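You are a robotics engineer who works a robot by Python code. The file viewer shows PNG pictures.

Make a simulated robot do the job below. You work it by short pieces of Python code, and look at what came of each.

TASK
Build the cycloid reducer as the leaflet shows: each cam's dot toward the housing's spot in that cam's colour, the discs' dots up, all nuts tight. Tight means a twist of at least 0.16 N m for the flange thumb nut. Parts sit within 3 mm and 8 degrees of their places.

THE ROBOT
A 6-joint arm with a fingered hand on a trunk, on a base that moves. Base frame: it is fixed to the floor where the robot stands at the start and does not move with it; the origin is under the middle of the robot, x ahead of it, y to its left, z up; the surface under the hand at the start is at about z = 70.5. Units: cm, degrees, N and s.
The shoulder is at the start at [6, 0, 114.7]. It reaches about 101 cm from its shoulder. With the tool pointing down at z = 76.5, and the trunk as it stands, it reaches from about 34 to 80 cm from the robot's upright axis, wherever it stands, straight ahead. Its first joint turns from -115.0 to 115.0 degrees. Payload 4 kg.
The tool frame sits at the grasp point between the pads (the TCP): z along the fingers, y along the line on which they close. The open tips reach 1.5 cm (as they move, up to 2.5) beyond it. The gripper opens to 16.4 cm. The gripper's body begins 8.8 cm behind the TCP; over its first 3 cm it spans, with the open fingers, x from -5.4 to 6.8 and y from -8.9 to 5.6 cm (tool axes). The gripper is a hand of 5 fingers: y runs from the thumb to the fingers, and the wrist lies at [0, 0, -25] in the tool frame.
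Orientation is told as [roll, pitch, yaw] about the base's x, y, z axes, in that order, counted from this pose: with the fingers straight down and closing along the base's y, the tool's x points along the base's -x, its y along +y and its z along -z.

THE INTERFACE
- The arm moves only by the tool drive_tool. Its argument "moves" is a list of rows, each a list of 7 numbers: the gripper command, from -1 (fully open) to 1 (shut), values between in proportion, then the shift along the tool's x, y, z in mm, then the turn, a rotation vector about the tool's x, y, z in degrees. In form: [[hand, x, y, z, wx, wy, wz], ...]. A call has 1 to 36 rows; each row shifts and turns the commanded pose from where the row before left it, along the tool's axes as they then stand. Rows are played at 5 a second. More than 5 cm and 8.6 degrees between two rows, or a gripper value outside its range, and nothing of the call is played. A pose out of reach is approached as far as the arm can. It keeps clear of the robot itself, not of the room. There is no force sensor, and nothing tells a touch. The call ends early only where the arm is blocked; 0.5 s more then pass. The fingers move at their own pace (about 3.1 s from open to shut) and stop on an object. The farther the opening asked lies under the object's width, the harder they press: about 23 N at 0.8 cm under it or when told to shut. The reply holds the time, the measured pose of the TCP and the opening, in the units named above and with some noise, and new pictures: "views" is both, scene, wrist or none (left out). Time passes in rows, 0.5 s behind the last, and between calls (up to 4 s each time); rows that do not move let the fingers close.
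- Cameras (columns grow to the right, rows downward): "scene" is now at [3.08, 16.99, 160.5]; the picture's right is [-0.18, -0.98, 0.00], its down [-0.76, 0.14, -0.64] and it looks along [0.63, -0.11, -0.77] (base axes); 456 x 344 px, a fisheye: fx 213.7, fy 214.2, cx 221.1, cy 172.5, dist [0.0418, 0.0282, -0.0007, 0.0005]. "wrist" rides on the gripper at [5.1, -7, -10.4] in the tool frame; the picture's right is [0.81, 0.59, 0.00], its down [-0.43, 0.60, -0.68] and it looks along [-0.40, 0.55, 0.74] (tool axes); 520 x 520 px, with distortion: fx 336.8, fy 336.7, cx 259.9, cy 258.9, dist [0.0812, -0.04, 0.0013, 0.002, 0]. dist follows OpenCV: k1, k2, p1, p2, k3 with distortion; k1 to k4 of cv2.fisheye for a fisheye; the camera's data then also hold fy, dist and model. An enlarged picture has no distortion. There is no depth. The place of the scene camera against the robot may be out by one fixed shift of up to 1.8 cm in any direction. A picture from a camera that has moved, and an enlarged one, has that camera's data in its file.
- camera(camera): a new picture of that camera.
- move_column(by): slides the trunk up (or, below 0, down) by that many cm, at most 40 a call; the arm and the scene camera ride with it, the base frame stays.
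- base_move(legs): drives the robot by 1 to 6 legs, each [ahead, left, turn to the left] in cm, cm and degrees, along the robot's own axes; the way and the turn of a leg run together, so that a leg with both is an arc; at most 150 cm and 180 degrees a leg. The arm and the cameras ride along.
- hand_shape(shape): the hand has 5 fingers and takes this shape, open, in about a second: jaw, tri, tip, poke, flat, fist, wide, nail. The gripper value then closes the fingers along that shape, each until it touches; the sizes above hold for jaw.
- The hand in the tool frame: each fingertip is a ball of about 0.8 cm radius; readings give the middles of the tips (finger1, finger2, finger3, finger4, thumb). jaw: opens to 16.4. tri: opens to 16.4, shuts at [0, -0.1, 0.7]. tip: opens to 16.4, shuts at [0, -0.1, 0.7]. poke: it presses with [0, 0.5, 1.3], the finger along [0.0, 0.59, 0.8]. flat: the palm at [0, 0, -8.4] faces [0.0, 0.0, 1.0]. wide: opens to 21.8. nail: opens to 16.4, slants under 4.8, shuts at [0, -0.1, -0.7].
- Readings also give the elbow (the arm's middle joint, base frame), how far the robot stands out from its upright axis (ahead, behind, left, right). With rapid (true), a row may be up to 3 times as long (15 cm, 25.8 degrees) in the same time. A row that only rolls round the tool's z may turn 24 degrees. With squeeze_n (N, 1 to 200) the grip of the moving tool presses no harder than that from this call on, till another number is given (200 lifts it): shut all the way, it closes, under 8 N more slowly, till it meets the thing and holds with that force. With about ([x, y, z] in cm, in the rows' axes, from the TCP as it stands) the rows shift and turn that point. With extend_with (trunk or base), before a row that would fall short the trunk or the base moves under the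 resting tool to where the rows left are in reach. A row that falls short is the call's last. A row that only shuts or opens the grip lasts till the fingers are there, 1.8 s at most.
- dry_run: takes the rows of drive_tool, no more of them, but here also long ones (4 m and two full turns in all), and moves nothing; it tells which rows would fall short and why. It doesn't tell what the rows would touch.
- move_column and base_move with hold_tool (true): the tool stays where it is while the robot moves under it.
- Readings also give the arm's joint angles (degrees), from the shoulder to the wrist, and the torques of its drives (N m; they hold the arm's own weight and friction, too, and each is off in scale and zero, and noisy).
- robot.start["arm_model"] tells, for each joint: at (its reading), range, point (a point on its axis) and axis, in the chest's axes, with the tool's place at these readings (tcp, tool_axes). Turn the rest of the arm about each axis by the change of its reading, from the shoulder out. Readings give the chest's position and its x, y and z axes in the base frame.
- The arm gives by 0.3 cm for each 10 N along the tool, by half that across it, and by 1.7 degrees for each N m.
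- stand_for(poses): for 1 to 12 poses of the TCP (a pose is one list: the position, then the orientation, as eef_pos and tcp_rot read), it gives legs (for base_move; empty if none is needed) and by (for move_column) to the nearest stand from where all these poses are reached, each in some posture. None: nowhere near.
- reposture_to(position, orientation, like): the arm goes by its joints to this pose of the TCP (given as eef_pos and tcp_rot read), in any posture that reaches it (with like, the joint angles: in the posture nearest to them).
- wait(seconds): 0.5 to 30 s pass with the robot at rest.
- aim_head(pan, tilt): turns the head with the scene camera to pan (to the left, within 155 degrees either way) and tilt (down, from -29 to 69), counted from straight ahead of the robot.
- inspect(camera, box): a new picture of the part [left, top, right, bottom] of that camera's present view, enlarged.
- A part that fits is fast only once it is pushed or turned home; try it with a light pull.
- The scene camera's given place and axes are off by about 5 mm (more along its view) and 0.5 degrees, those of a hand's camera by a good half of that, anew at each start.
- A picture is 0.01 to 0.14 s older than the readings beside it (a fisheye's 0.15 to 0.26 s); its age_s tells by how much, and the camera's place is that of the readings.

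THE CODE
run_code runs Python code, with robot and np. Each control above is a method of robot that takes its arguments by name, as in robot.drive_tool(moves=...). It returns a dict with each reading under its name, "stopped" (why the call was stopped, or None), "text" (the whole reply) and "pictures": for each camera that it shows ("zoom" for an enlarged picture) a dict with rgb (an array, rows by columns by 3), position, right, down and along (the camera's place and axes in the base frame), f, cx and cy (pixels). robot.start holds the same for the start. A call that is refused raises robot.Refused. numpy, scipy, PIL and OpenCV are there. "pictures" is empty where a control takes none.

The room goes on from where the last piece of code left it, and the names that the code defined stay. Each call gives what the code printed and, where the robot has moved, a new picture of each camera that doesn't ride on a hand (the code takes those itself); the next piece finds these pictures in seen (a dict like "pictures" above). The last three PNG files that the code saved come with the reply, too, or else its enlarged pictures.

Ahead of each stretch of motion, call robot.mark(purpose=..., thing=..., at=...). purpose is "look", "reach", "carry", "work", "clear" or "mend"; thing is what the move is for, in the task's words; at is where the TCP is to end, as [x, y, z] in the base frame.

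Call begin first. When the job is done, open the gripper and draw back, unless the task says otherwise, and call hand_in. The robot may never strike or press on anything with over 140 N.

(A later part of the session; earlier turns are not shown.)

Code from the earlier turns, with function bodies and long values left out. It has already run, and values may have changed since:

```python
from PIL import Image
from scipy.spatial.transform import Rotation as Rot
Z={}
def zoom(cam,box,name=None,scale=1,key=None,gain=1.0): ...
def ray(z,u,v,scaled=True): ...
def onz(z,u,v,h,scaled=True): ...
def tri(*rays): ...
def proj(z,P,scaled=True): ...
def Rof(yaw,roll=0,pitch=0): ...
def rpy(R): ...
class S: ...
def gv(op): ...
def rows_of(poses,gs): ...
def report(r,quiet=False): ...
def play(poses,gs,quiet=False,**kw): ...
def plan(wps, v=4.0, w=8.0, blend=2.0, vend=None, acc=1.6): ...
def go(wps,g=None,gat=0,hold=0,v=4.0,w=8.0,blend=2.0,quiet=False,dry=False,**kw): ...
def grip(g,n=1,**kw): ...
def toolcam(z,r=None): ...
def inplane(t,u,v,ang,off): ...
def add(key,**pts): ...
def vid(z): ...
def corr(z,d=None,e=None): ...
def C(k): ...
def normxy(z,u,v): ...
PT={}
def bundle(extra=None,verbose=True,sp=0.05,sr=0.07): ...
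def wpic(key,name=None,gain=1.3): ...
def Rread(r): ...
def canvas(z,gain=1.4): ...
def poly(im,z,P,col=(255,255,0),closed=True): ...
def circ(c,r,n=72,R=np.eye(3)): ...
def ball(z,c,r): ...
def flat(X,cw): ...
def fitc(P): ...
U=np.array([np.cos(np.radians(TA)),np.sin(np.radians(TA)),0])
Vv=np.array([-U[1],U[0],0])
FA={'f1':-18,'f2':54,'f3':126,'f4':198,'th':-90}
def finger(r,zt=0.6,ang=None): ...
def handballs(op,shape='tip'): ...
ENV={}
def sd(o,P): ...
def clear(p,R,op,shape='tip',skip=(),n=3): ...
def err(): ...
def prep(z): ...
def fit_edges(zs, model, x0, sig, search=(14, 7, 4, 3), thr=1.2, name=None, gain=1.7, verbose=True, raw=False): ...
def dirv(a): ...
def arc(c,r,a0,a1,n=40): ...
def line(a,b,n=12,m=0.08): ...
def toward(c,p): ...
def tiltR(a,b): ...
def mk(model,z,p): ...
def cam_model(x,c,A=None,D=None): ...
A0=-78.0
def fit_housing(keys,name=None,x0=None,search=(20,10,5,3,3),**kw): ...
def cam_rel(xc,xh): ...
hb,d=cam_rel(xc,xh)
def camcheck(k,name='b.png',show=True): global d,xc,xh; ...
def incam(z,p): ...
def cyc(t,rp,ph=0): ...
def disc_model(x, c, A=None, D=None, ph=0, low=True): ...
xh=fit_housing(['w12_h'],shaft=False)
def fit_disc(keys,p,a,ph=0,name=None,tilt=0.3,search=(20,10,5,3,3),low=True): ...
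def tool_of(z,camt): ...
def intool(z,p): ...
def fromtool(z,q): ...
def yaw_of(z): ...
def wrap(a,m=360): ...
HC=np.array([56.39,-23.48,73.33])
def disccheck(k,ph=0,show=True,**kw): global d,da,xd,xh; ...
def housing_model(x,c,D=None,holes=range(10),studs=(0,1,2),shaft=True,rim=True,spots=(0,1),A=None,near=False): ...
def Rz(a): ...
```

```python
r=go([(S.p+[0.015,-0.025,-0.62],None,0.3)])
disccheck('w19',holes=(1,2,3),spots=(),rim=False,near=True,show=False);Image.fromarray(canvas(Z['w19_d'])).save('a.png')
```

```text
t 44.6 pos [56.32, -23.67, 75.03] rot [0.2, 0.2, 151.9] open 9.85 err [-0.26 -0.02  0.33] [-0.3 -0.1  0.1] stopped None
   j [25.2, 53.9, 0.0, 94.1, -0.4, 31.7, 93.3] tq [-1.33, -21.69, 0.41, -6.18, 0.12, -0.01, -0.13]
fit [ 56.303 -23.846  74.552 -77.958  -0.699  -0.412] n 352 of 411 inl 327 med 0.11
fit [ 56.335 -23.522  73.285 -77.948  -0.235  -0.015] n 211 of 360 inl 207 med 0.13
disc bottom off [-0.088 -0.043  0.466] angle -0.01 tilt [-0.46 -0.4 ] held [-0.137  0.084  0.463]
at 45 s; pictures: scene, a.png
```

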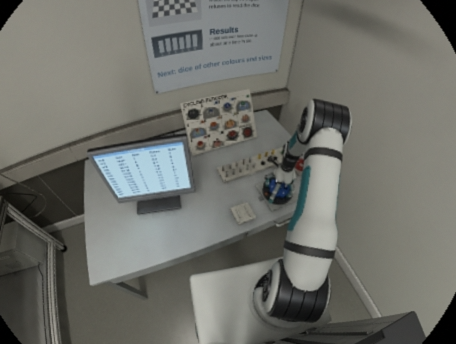

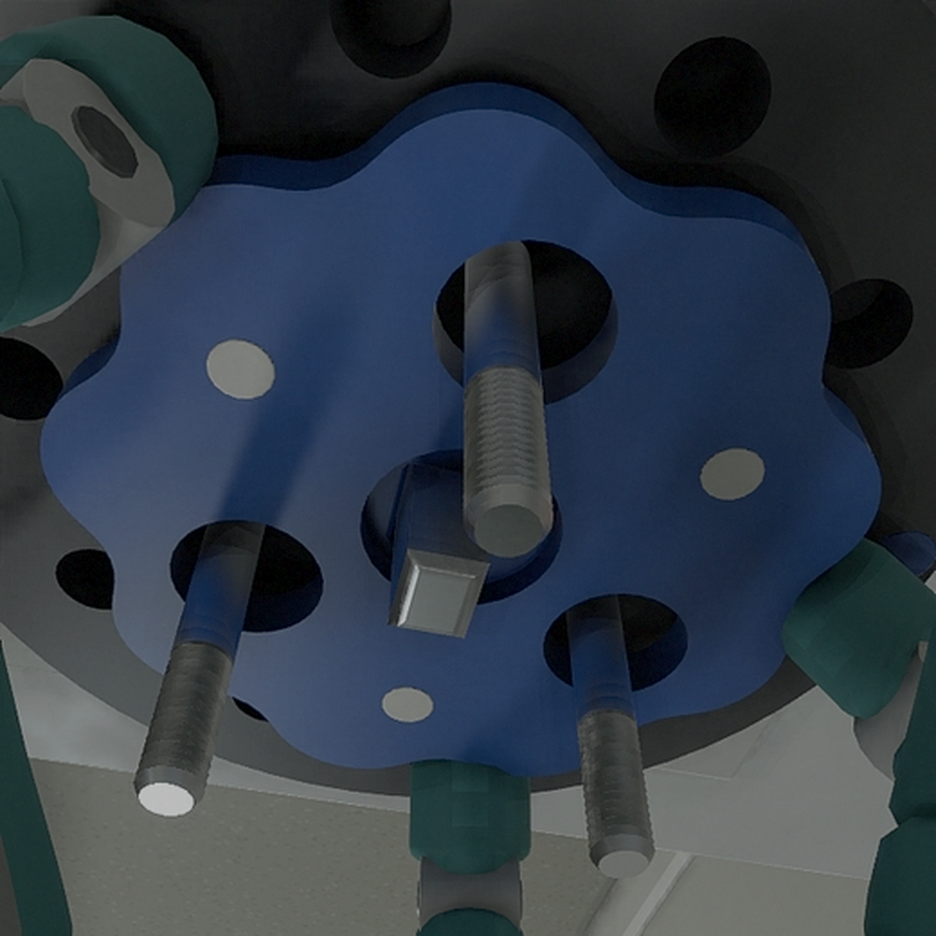

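```python
robot.mark(purpose='clear',thing='blue disc',at=[S.p[0],S.p[1],80.5])
r=play([(S.p+[0,0,0.12],S.R.copy())]*3,[gv(11.4)]*3,squeeze_n=200);print(r['fingertips'])
S.held=S.held+[0,0,0.45]
disccheck('w20',holes=(1,2,3),spots=(),rim=False,near=True,show=True)
```

```text
t 45.6 pos [56.46, -23.72, 75.08] rot [0.1, 0.2, 152.0] open 11.52 err [-0.12 -0.07  0.26] [-0.2 -0.1  0.2] stopped None
   j [25.1, 53.9, 0.0, 94.1, -0.1, 31.8, 93.0] tq [-0.94, -20.98, 0.11, -5.82, -0.11, 0.51, -0.03]
[[9.33, -3.02, 0.41], [3.47, 4.9, 0.57], [-3.51, 4.88, 0.69], [-9.25, -2.93, 0.4], [0.0, -6.54, 0.71]]
fit [ 56.442 -23.86   74.142 -77.848  -0.077  -0.046] n 373 of 411 inl 348 med 0.12
fit [ 56.456 -23.633  73.39  -77.903  -0.063  -0.03 ] n 214 of 360 inl 204 med 0.15
disc bottom off [-0.076  0.066 -0.048] angle 0.06 tilt [-0.01 -0.02] held [-0.155  0.121  0.957]
at 46 s; pictures: scene, b.png, a.png
```

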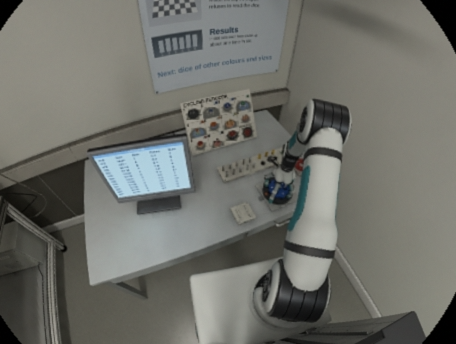

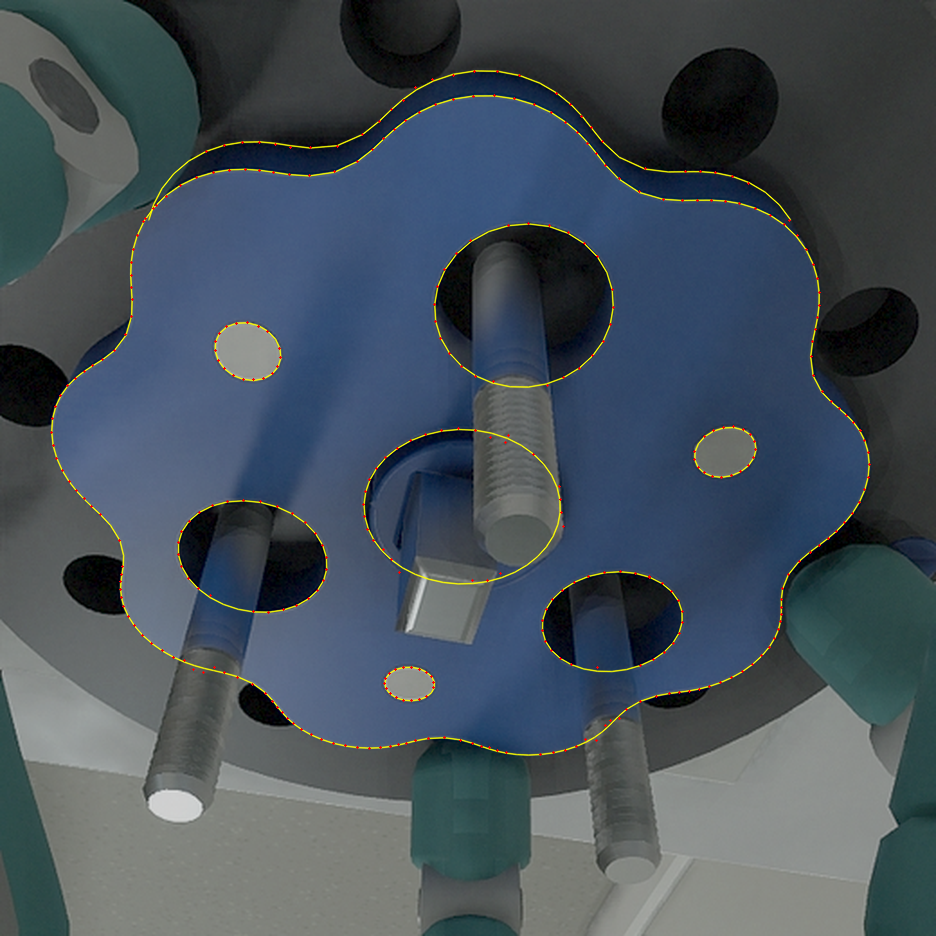

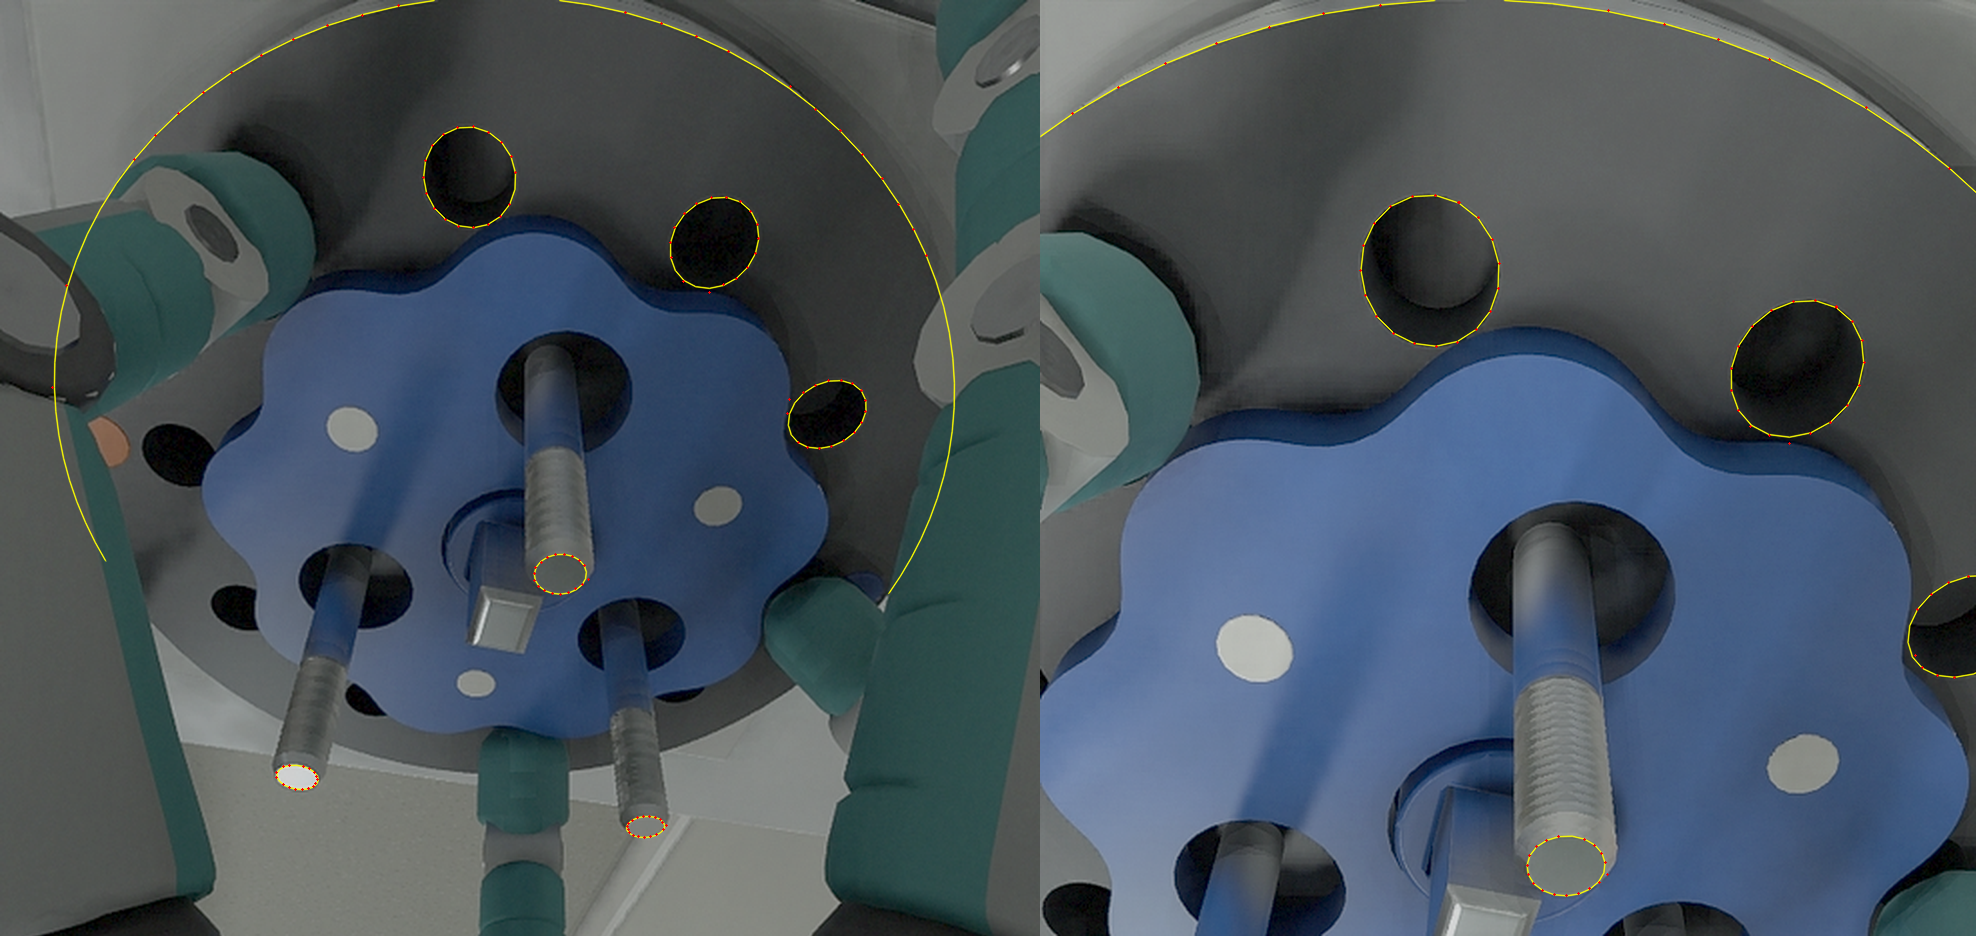

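```python
DD=dict(rp=0.679,ch=1.33,Rh=3.081,hh=1.041,Rd=3.544,dr=0.392,th=0.8,dz=0.025)
disccheck('w20',holes=(1,2,3),spots=(),rim=False,near=True,show=False)
z=zoom('wrist',[210,210,320,320],'a.png',1.8,key='w20_c',gain=1.8);p=xh[:3]+0.3*dirv(A0)+[0,0,0.92];A=toward(corr(z),p)
xc=fit_edges(z,lambda x,c:[arc(x[:3],1.3,A,A+130,40),arc(x[:3],1.3,A+200,A+230,10)],list(p),[.03,.03,1],search=(6,4,3),name='b.png');print(xc-xh[:3]-0.3*dirv(A0))
zoom('scene',[265,125,330,190],'c.png',2,key='s20',gain=1.3)
```

```text
fit [ 56.481 -23.841  74.196 -77.845  -0.077  -0.046] n 369 of 411 inl 350 med 0.13
fit [ 56.456 -23.634  73.388 -77.897  -0.079  -0.042] n 212 of 360 inl 201 med 0.14
disc bottom off [-0.038  0.085  0.007] angle 0.05 tilt [ 0. -0.] held [-0.13   0.086  0.904]
fit [ 56.526 -23.934  74.366] n 35 of 50 inl 26 med 0.55
[ 0.007 -0.006  0.978]
at 46 s; pictures: a.png, b.png, c.png
```

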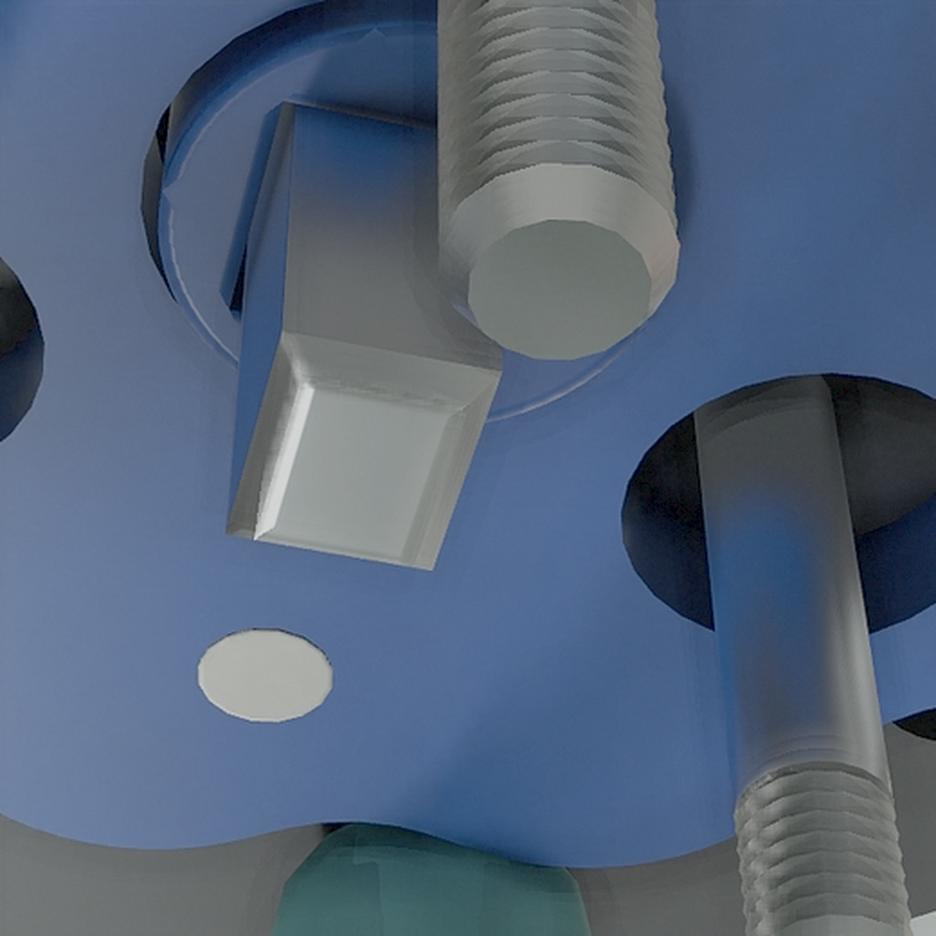

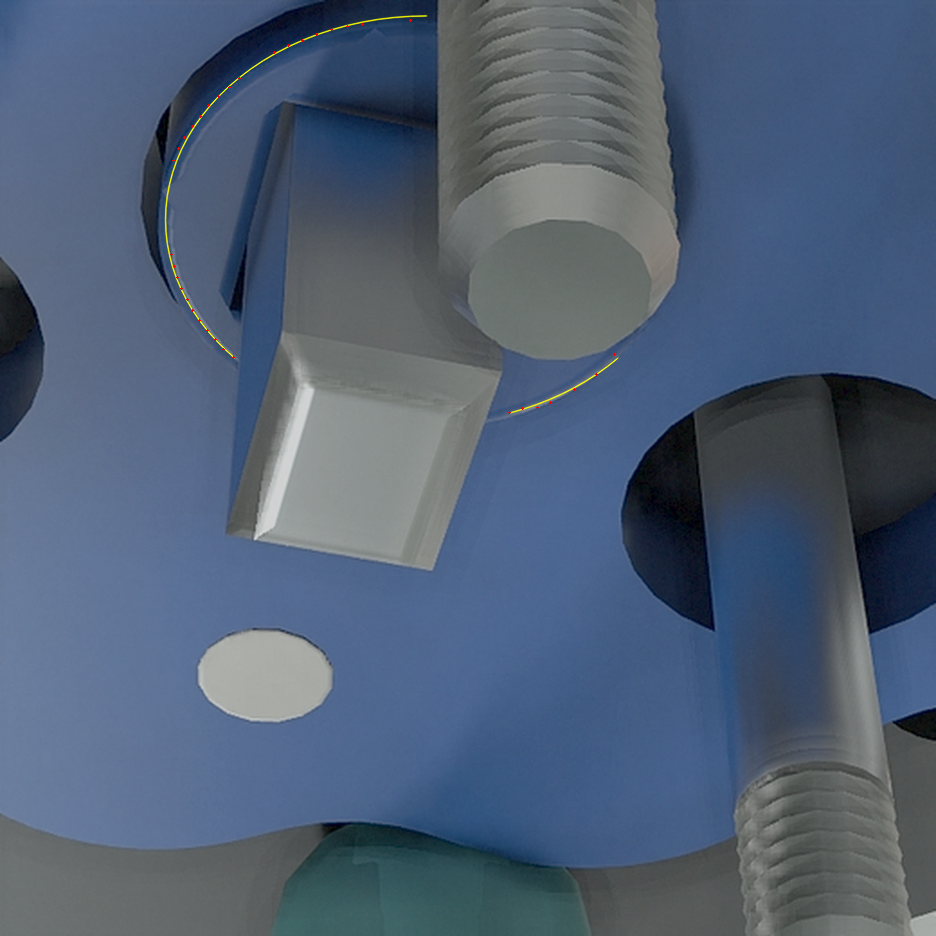

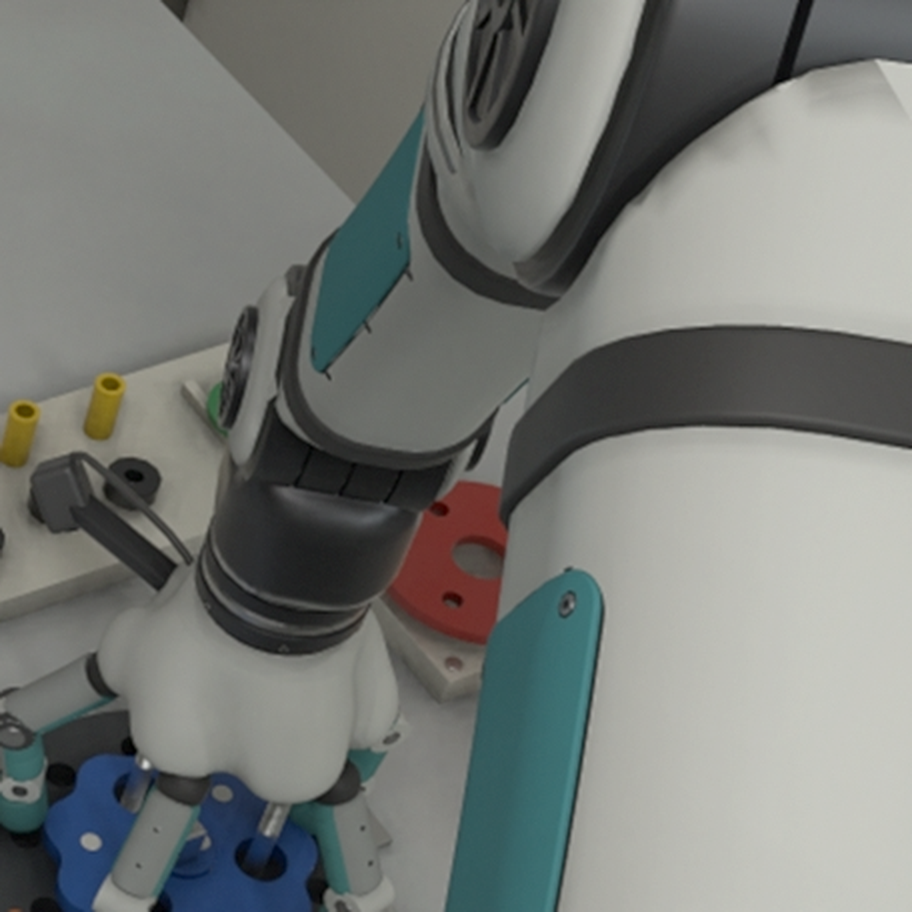

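```python
zoom('scene',[280,150,456,344],'a.png',2,key='s20_r',gain=1.5)
zoom('scene',[150,200,330,344],'b.png',2,key='s20_b',gain=1.3)
sc=dict(seen['scene']);sc['cam']='scene';sc['scale']=2;Z['s20f']=sc
Image.fromarray(canvas(sc,1.4)).save('c.png')
w=C('w8');print('wall line from wrist',onz(w,640,603,0),onz(w,400,895,0))
print(robot.stand_for(poses=[[80.2,-36.3,74,0,0,-100],[56.4,-23.5,75,0,0,-198],[81,-29.2,75,0,0,-100],[57,-45,74,0,0,-100]])['text'])
```

```text
wall line from wrist [-12.881 -98.328   0.   ] [-188.477 -131.469    0.   ]
legs: [[22.5, -7.5, 0.0]]
by: 0.0
at 46 s; pictures: scene, a.png, b.png, c.png
```

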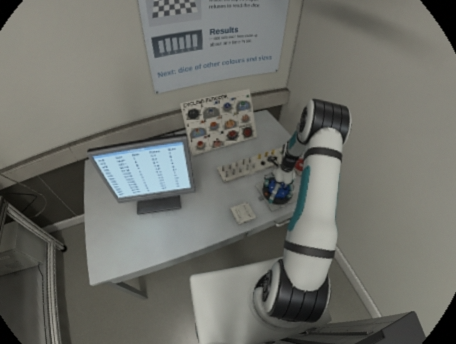

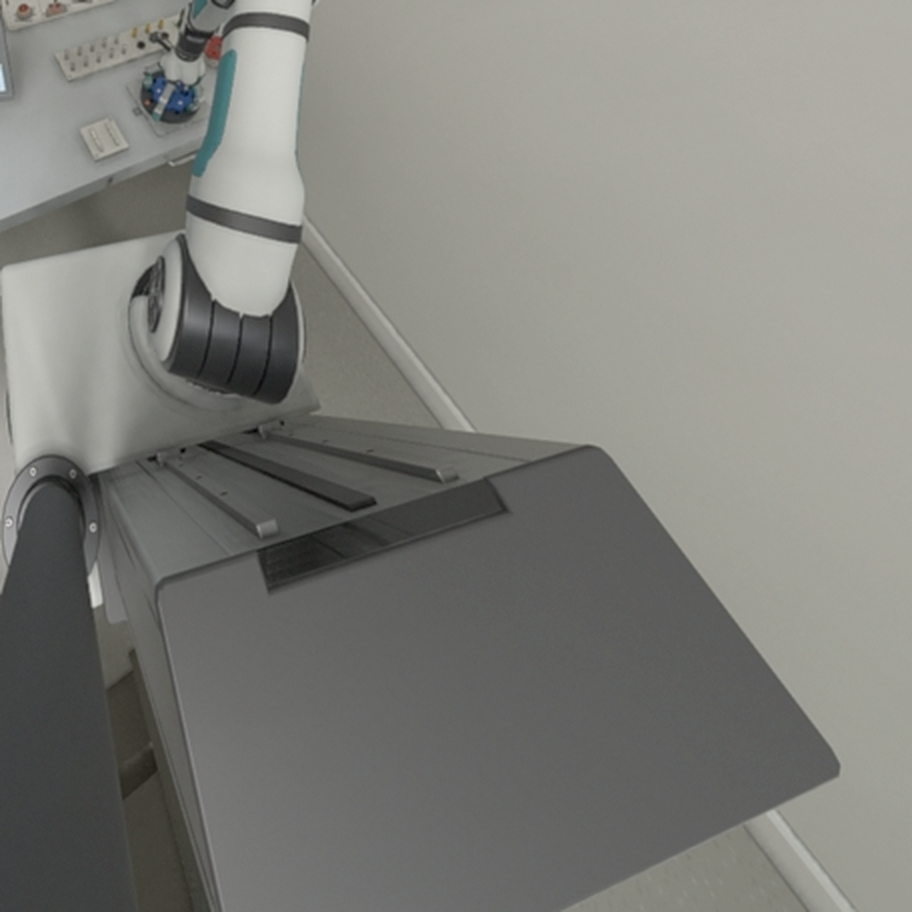

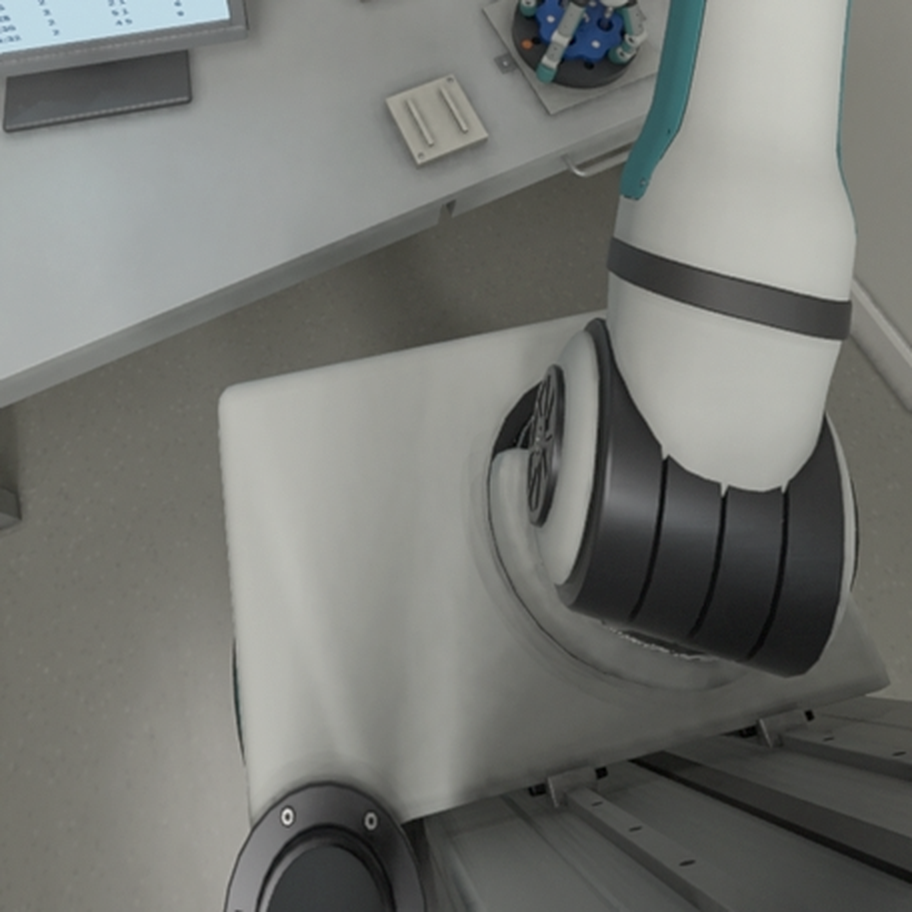

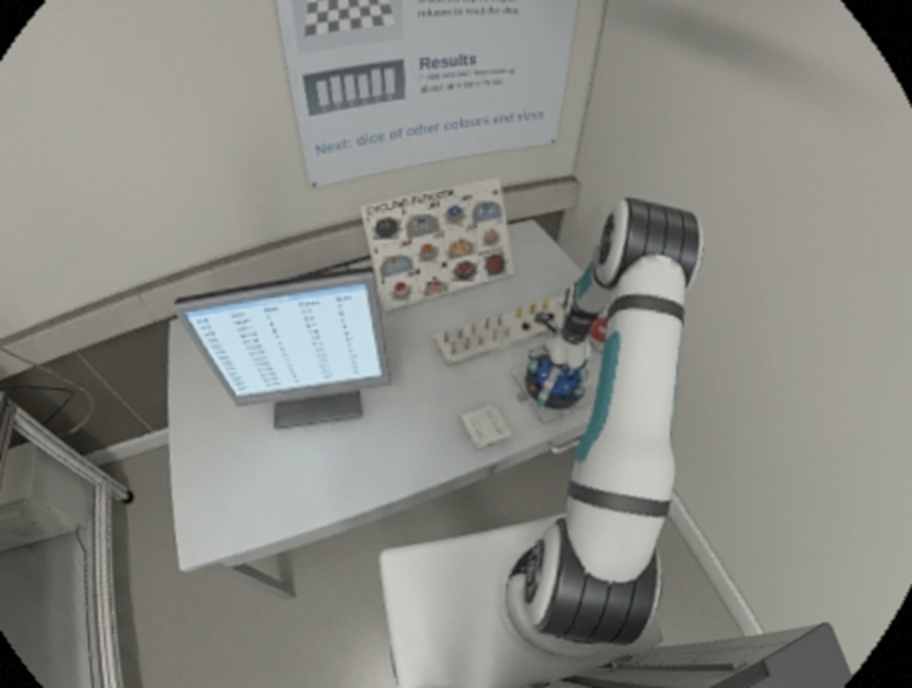

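```python
r=go([(S.p+[0,0,7.5],None,2.5)],g=gv(5.4),gat=0.75,quiet=True)
robot.mark(purpose='reach',thing='green spacer',at=[80.2,-36.3,73.6])
def basemove(legs,**kw):
    b0=S.last['robot x, y, heading'];r=robot.base_move(legs=legs,**kw);b1=r['robot x, y, heading']
    if not kw.get('hold_tool'):
        Q=Rz(b1[2]-b0[2]);S.p=Q@(S.p-[b0[0],b0[1],0])+[b1[0],b1[1],0];S.R=Q@S.R
    print(b1);report(r);return r
r=basemove([[8,-14,0]])
wpic('w21','a.png')
zoom('scene',[215,125,305,215],'b.png',2,key='s21',gain=1.3)
zoom('scene',[60,110,220,230],'c.png',2,key='s21_m',gain=1.3)
```

```text
[8.07, -13.71, 0.1]
t 48.9 pos [64.56, -37.33, 82.56] rot [0.1, -0.1, 152.0] open 5.44 err [ 0.04 -0.    0.24] [-0.   0.1  0. ] stopped None
   j [25.0, 44.5, 0.0, 97.5, -0.1, 37.9, 93.2] tq [-1.3, -22.73, 0.2, -7.6, 0.06, -0.02, -0.11]
at 49 s; pictures: scene, a.png, b.png, c.png
```

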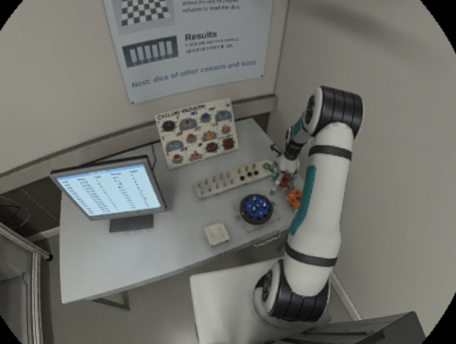

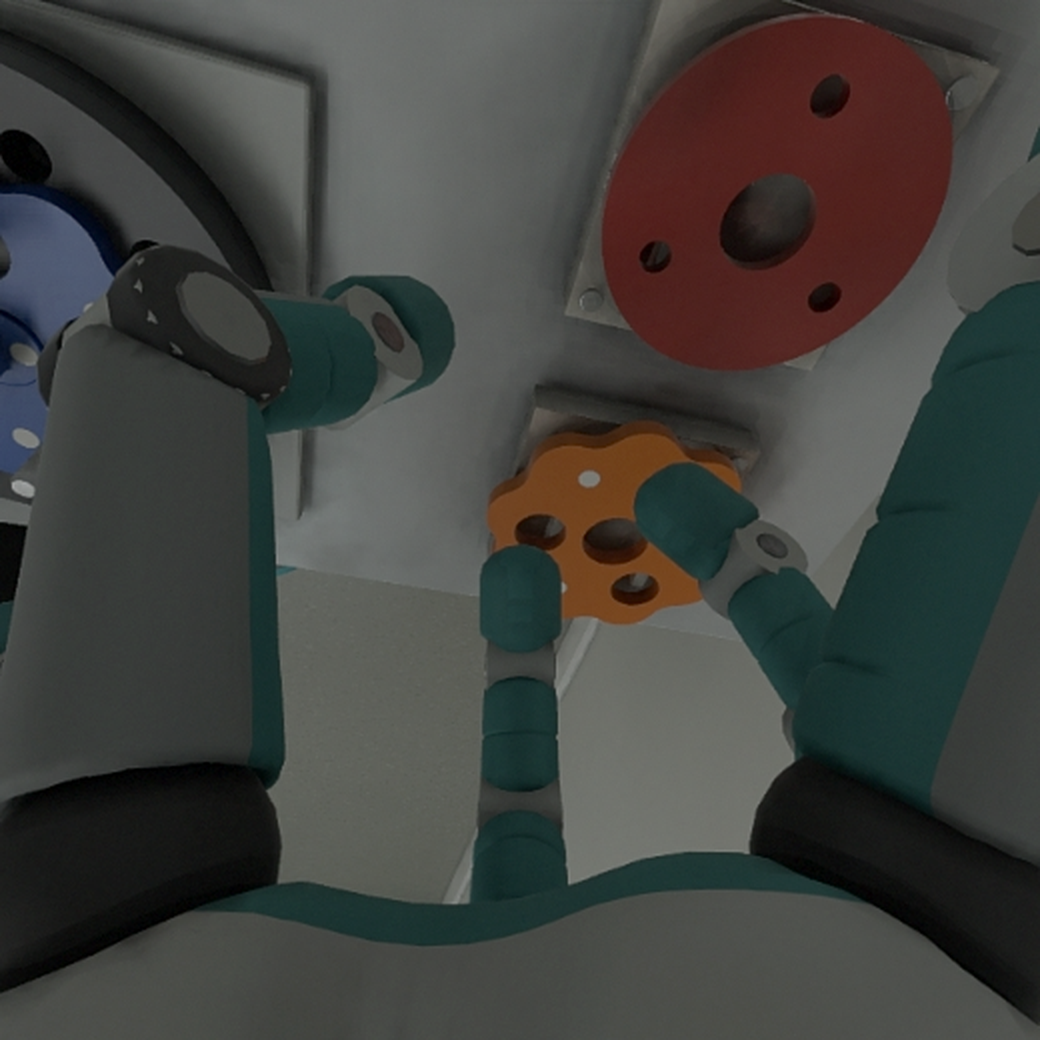

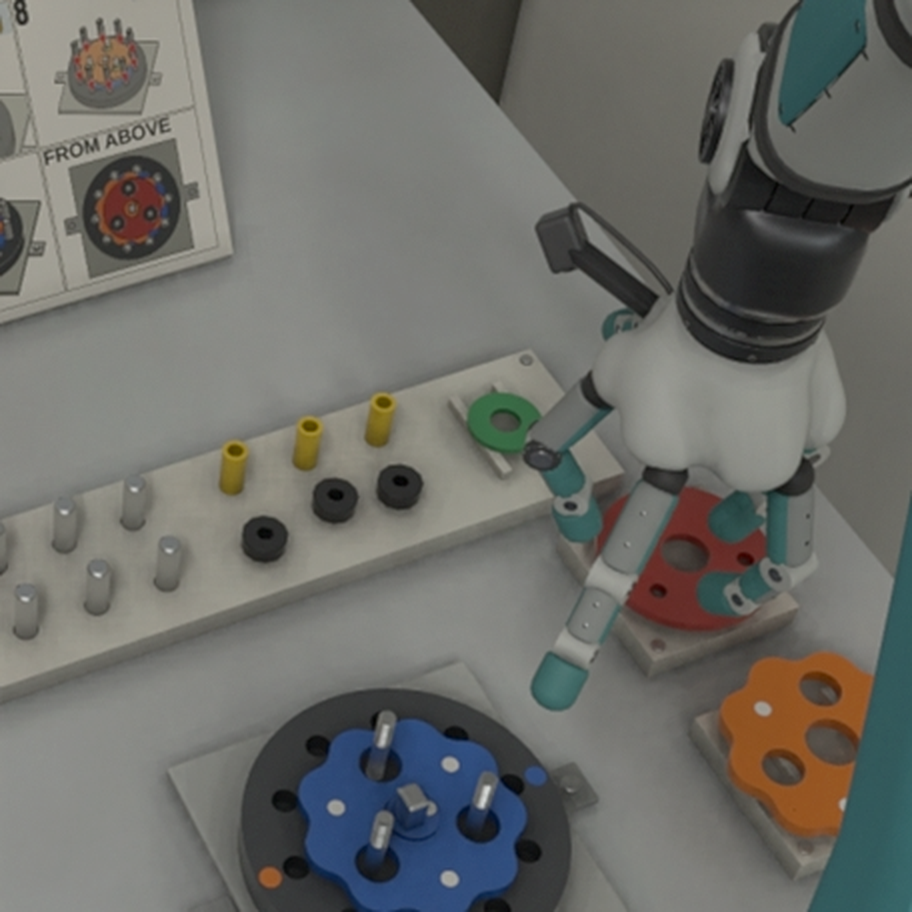

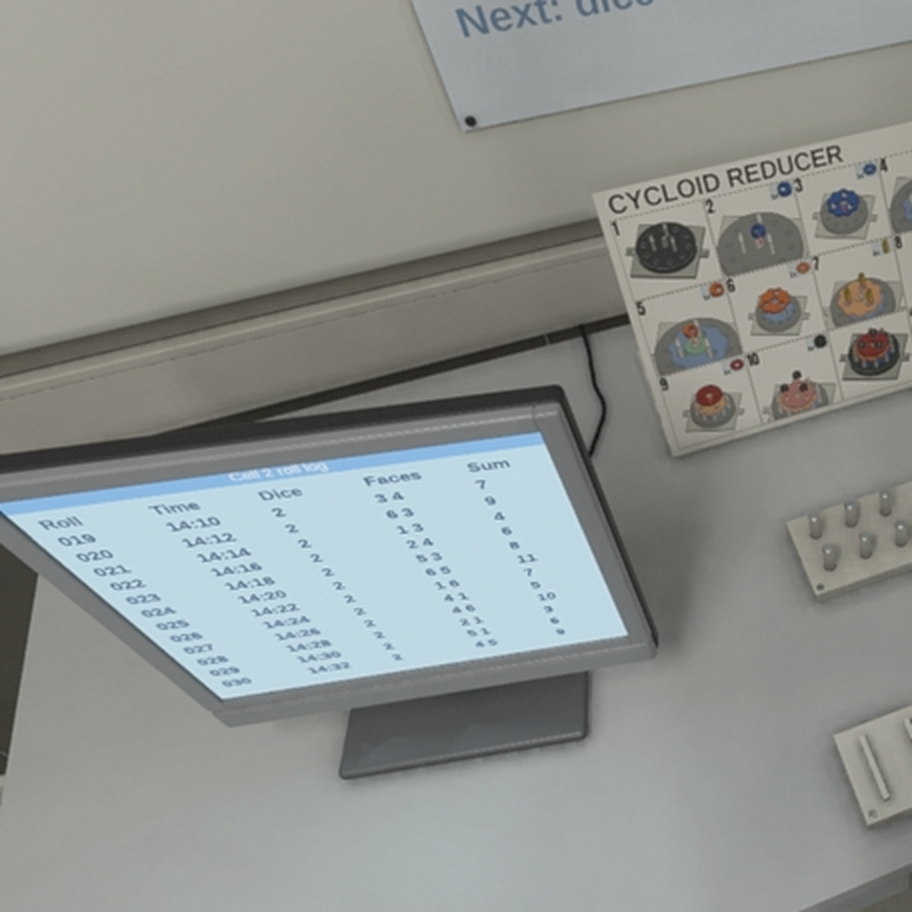

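```python
s=C('s21');s0m=C('s0_m');s1m=C('s21_m')
print('check studs',onz(s,386,717,78.4),onz(s,488,778,78.4),onz(s,382,817,78.4),[ (HC+3.08*dirv(A0+90+120*i)).round(2) for i in range(3)])
print('pins',onz(s,169,544,75.3),PT['P15'],onz(s,135,482,75.3),PT['P25'])
for n,a,b in [('TR',(633,192),(559,400)),('BR',(667,404),(657,648)),('BL',(343,451),(217,715)),('scrTR',(619,217),(539,432)),('scrBR',(650,391),(628,636)),('scrBL',(346,437),(222,698)),('baseFL',(427,502),(341,778)),('baseFR',(611,473),(588,738)),('leafBL',(659,268),(673,456)),('leafTL',(605,60),(592,193))]:
    print(n,*tri(ray(s0m,*a),ray(s1m,*b)))
print('BR w',tri(ray(s0m,667,410),ray(s1m,657,655),ray(C('w0_mon'),605,190)))
zoom('scene',[252,152,287,187],'a.png',2,key='s21_g',gain=1.3)
zoom('wrist',[275,0,505,230],'b.png',1.8,key='w21_r',gain=1.5)
zoom('wrist',[235,185,385,335],None,1.8,key='w21_o',gain=1.5)
c=C('w21_o');w=C('w21');p=onz(w,615,541,73.45);print(p,[np.degrees(np.arctan2(*(onz(w,*q,73.45)-p)[1::-1])) for q in [(540,531),(634,589),(589,479)]])
```

```text
check studs [ 59.482 -22.883  78.4  ] [ 55.49  -26.498  78.4  ] [ 54.432 -21.212  78.4  ] [array([ 59.4 , -22.84,  73.33]), array([ 54.33, -21.19,  73.33]), array([ 55.44, -26.41,  73.33])]
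pins [ 73.483 -15.858  75.3  ] [ 73.343 -15.663  75.25 ] [ 77.823 -14.995  75.3  ] [ 77.563 -14.761  75.253]
TR [ 61.832  16.876 109.237] [0.003, 0.003]
BR [61.385 16.931 75.986] [0.009, 0.009]
BL [59.428 53.203 79.558] [0.15, 0.15]
scrTR [ 60.29   18.466 107.92 ] [0.063, 0.063]
scrBR [60.313 18.593 80.61 ] [0.025, 0.025]
scrBL [60.544 52.648 80.454] [0.079, 0.079]
baseFL [56.501 46.647 70.403] [0.031, 0.031]
baseFR [57.045 24.939 69.135] [0.128, 0.128]
leafBL [89.177 15.495 71.166] [0.027, 0.027]
leafTL [104.785  18.672  96.342] [0.006, 0.006]
BR w (array([60.06 , 16.915, 76.698]), [0.108, 0.172, 0.101])
[ 56.949 -45.655  73.45 ] [np.float64(105.68826189583018), np.float64(-133.50672460590266), np.float64(47.40425188746256)]
at 49 s; pictures: a.png, b.png
```

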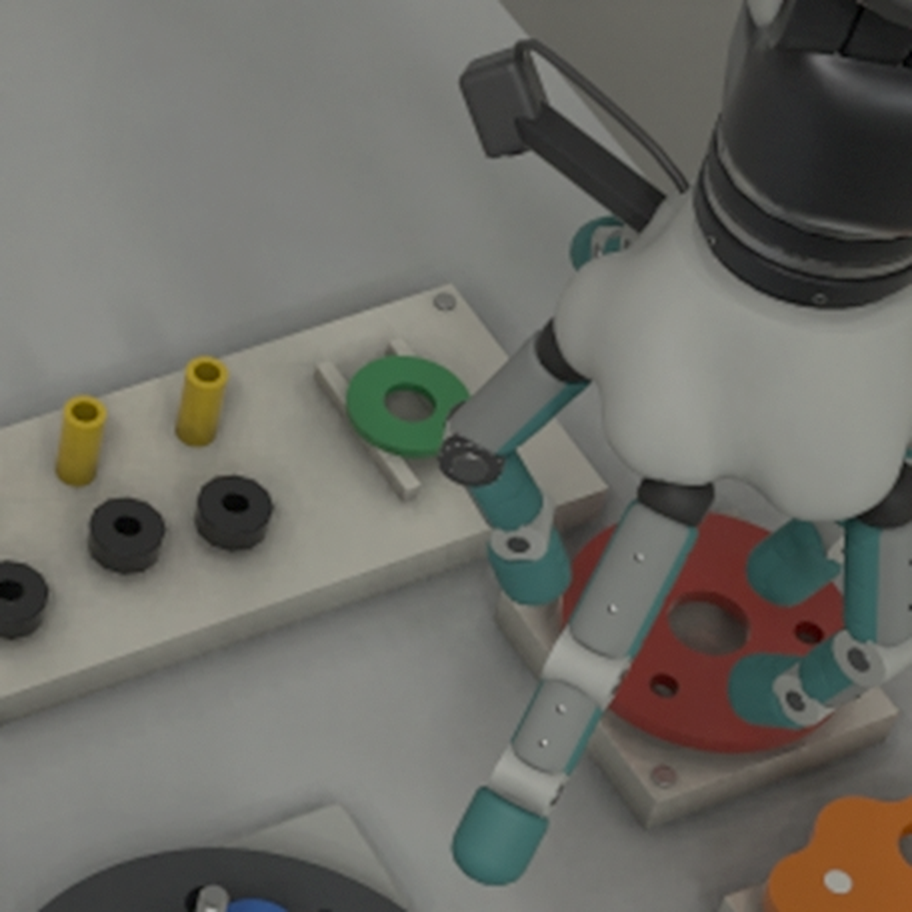

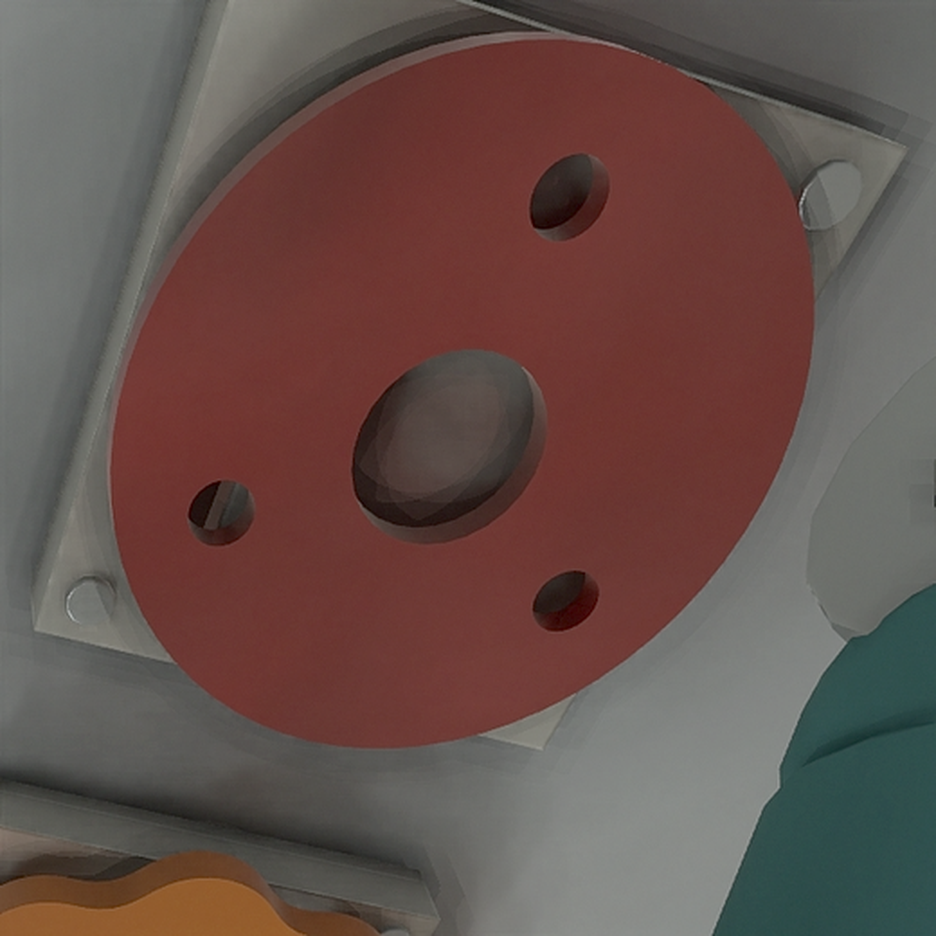

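```python
g=C('s21_g');sh_=np.array([-0.1,0.15,0])
gc=onz(g,408,402,72.95)+sh_;print(gc,[np.linalg.norm(onz(g,*q,72.95)+sh_-gc).round(2) for q in [(346,400),(400,356),(420,450),(384,400)]])
r1=[onz(g,*q,72.6)+sh_ for q in [(322,366),(410,485),(397,345)]];print([(round((p-gc)@U,2),round((p-gc)@Vv,2)) for p in r1])
NP=[onz(g,*q,73.1)+sh_ for q in [(11,592),(127,526),(235,502)]];SP=[onz(s,*q,75.0)+sh_ for q in [(235,450),(310,427),(383,402)]];print(NP,SP)
tc=[onz(g,*q,72.0)+sh_ for q in [(452,285),(606,487)]];print(tc)
for i in range(3):ENV['N%d'%i]=('cyl',NP[i],1.25,73.2);ENV['S%d'%i]=('cyl',SP[i],0.68,75.1)
for i in (1,2):
    for j in range(1,6):ENV['P%d%d'%(i,j)]=('cyl',PT['P%d%d'%(i,j)].copy(),0.6,75.3)
ENV.pop('bdisc');ENV.pop('green')
ENV['rail1']=('box',gc+1.45*Vv,(3.0,0.2),72.6);ENV['rail2']=('box',gc-1.45*Vv,(3.0,0.2),72.6)
rc=onz(C('w21_r'),452,443,73.2);print('red',rc,np.linalg.norm(onz(C('w21_r'),380,748,73.2)-rc))
ENV['red']=('cyl',rc,4.5,73.2);ENV['rstand']=('box',rc,(4.5,4.5),72.0);ENV['odisc']=('cyl',np.array([56.95,-45.65]),5.4,73.45);ENV['ostand']=('box',np.array([56.95,-45.65]),(4.5,4.5),72.0)
def handballs(op,shape='tip'):
    out=[]
    for n,a in FA.items():
        Js=[finger(op/2+0.8,0.68)]
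        if shape!='jaw' and n in('f1','f4'):
            Js=[[np.array([11.8,-1.0]),np.array([10.1,-2.5]),np.array([7.7,-4.8]),np.array([4.2,-9.3])]]
            if shape=='held':Js+=[finger(9.4,0.48,-5),finger(10.6,-0.1,-22)]
        e=np.array([np.cos(np.radians(a)),np.sin(np.radians(a))])
        for J in Js:
          for k,(r0,r1) in enumerate([(0.95,1.0),(0.95,1.0),(1.15,1.15)]):
            for f in np.linspace(0,1,7):
                q=J[k]*(1-f)+J[k+1]*f;rr=r0+(r1-r0)*min(1,2*f);out.append((n,[e[0]*q[0],e[1]*q[0],q[1],rr]))
    return [o[0] for o in out],np.array([o[1] for o in out])
for yw in range(-280,60,10):print(yw,clear(np.r_[gc[:2],73.65],Rof(yw),5.0,'held',skip=['tray'],n=3))
```

```text
[ 80.179 -36.352  72.95 ] [np.float64(2.06), np.float64(2.05), np.float64(2.1), np.float64(0.79)]
[(np.float64(2.76), np.float64(1.64)), (np.float64(-2.91), np.float64(1.58)), (np.float64(2.61), np.float64(-1.19))]
[array([ 74.713, -21.323,  73.1  ]), array([ 76.644, -25.671,  73.1  ]), array([ 76.97 , -29.387,  73.1  ])] [array([ 79.144, -20.618,  75.   ]), array([ 79.982, -24.983,  75.   ]), array([ 80.997, -29.366,  75.   ])]
[array([ 85.81 , -39.996,  72.   ]), array([ 76.183, -42.014,  72.   ])]
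red [ 69.483 -43.018  73.2  ] 4.733313107572357
-280 [(-0.58, 'rail2', 'th'), (0.26, 'rail1', 'f3'), (1.87, 'S2', 'f4')]
-270 [(-0.58, 'rail2', 'f2'), (-0.06, 'rail1', 'f3'), (0.93, 'S2', 'f4')]
-260 [(-0.54, 'rail2', 'f2'), (-0.41, 'rail1', 'f3'), (0.11, 'S1', 'f4')]
-250 [(-1.17, 'S1', 'f4'), (-0.58, 'rail1', 'f3'), (-0.22, 'rail2', 'f2')]
-240 [(-0.5, 'rail1', 'f3'), (-0.39, 'N1', 'f4'), (0.13, 'rail2', 'f2')]
-230 [(-0.58, 'rail1', 'th'), (-0.42, 'N2', 'f4'), (-0.4, 'N1', 'f4')]
-220 [(-0.42, 'rail1', 'th'), (-0.16, 'N2', 'f4'), (0.29, 'rail2', 'f3')]
-210 [(-0.23, 'rail2', 'f3'), (-0.07, 'rail1', 'th'), (0.87, 'N2', 'f4')]
-200 [(-0.57, 'rail2', 'f3'), (0.25, 'rail1', 'th'), (0.9, 'S2', 'th')]
-190 [(-0.57, 'rail2', 'f3'), (0.5, 'rail1', 'th'), (0.54, 'S2', 'th')]
-180 [(-0.29, 'rail2', 'f3'), (0.61, 'S2', 'th'), (0.67, 'rail1', 'th')]
-170 [(0.06, 'rail2', 'f3'), (0.74, 'rail1', 'th'), (1.1, 'S2', 'th')]
-160 [(-0.13, 'rail2', 'f2'), (0.71, 'rail1', 'th'), (0.89, 'rstand', 'f4')]
-150 [(-0.51, 'red', 'f4'), (-0.47, 'rail2', 'f2'), (0.22, 'rstand', 'f4')]
-140 [(-0.98, 'red', 'f4'), (-0.58, 'rail2', 'f2'), (0.22, 'rstand', 'f4')]
-130 [(-0.98, 'red', 'f4'), (-0.43, 'rail2', 'f2'), (0.08, 'rail1', 'th')]
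-120 [(-0.98, 'red', 'f4'), (-0.27, 'rail1', 'th'), (0.06, 'rail2', 'f2')]
-110 [(-1.03, 'S1', 'f1'), (-0.56, 'rail1', 'th'), (-0.49, 'red', 'f4')]
-100 [(-0.58, 'rail1', 'th'), (-0.27, 'S1', 'f1'), (0.04, 'N1', 'f1')]
-90 [(-0.58, 'rail1', 'f2'), (-0.4, 'N1', 'f1'), (-0.2, 'N2', 'f1')]
-80 [(-0.54, 'rail1', 'f2'), (-0.41, 'rail2', 'f3'), (-0.4, 'N2', 'f1')]
-70 [(-0.58, 'rail2', 'f3'), (-0.22, 'rail1', 'f2'), (0.42, 'N2', 'f1')]
-60 [(-0.5, 'rail2', 'f3'), (0.13, 'rail1', 'f2'), (1.14, 'S2', 'f2')]
-50 [(-0.58, 'rail2', 'th'), (0.41, 'rail1', 'f2'), (0.63, 'S2', 'f2')]
-40 [(-0.42, 'rail2', 'th'), (0.29, 'rail1', 'f3'), (0.53, 'S2', 'f2')]
-30 [(-0.23, 'rail1', 'f3'), (-0.07, 'rail2', 'th'), (0.87, 'S2', 'f2')]
-20 [(-0.57, 'rail1', 'f3'), (0.25, 'rail2', 'th'), (1.42, 'rstand', 'f1')]
-10 [(-0.57, 'rail1', 'f3'), (-0.06, 'red', 'f1'), (0.3, 'rstand', 'f1')]
0 [(-0.98, 'red', 'f1'), (-0.29, 'rail1', 'f3'), (0.22, 'rstand', 'f1')]
10 [(-0.98, 'red', 'f1'), (0.06, 'rail1', 'f3'), (0.22, 'rstand', 'f1')]
20 [(-0.98, 'red', 'f1'), (-0.13, 'rail1', 'f2'), (0.22, 'rstand', 'f1')]
30 [(-0.98, 'red', 'f1'), (-0.47, 'rail1', 'f2'), (0.22, 'rstand', 'f1')]
40 [(-0.58, 'rail1', 'f2'), (0.27, 'red', 'f1'), (0.37, 'rail2', 'th')]
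50 [(-0.43, 'rail1', 'f2'), (0.08, 'rail2', 'th'), (1.29, 'rstand', 'f1')]
at 49 s; pictures: none, as the robot has not moved
```

```python
e0=np.array([-0.1,0,0.15])
r=go([(np.r_[gc[:2]+[-3,0],81.5],Rof(-175),3.5),(np.r_[gc[:2],77.5]-e0,Rof(-168),2)],blend=2);print(r['fingertips'])
wpic('w22','a.png');z=zoom('wrist',[190,110,330,250],'b.png',1.8,key='w22_g',gain=1.5)
```

```text
t 51.2 pos [80.28, -36.61, 77.7] rot [0.2, -0.2, -168.1] open 5.44 err [ 0.   -0.26  0.35] [-0.2  0.2 -0.1] stopped None
   j [18.9, 70.1, 0.0, 55.1, -0.2, 54.7, 59.5] tq [-1.16, -28.24, 0.19, -9.57, 0.06, -0.04, -0.07]
[[11.3, -3.53, -1.1], [2.13, 2.78, 0.6], [-2.01, 2.86, 0.72], [-11.12, -3.62, -0.96], [-0.01, -3.47, 0.73]]
at 51 s; pictures: scene, a.png, b.png
```

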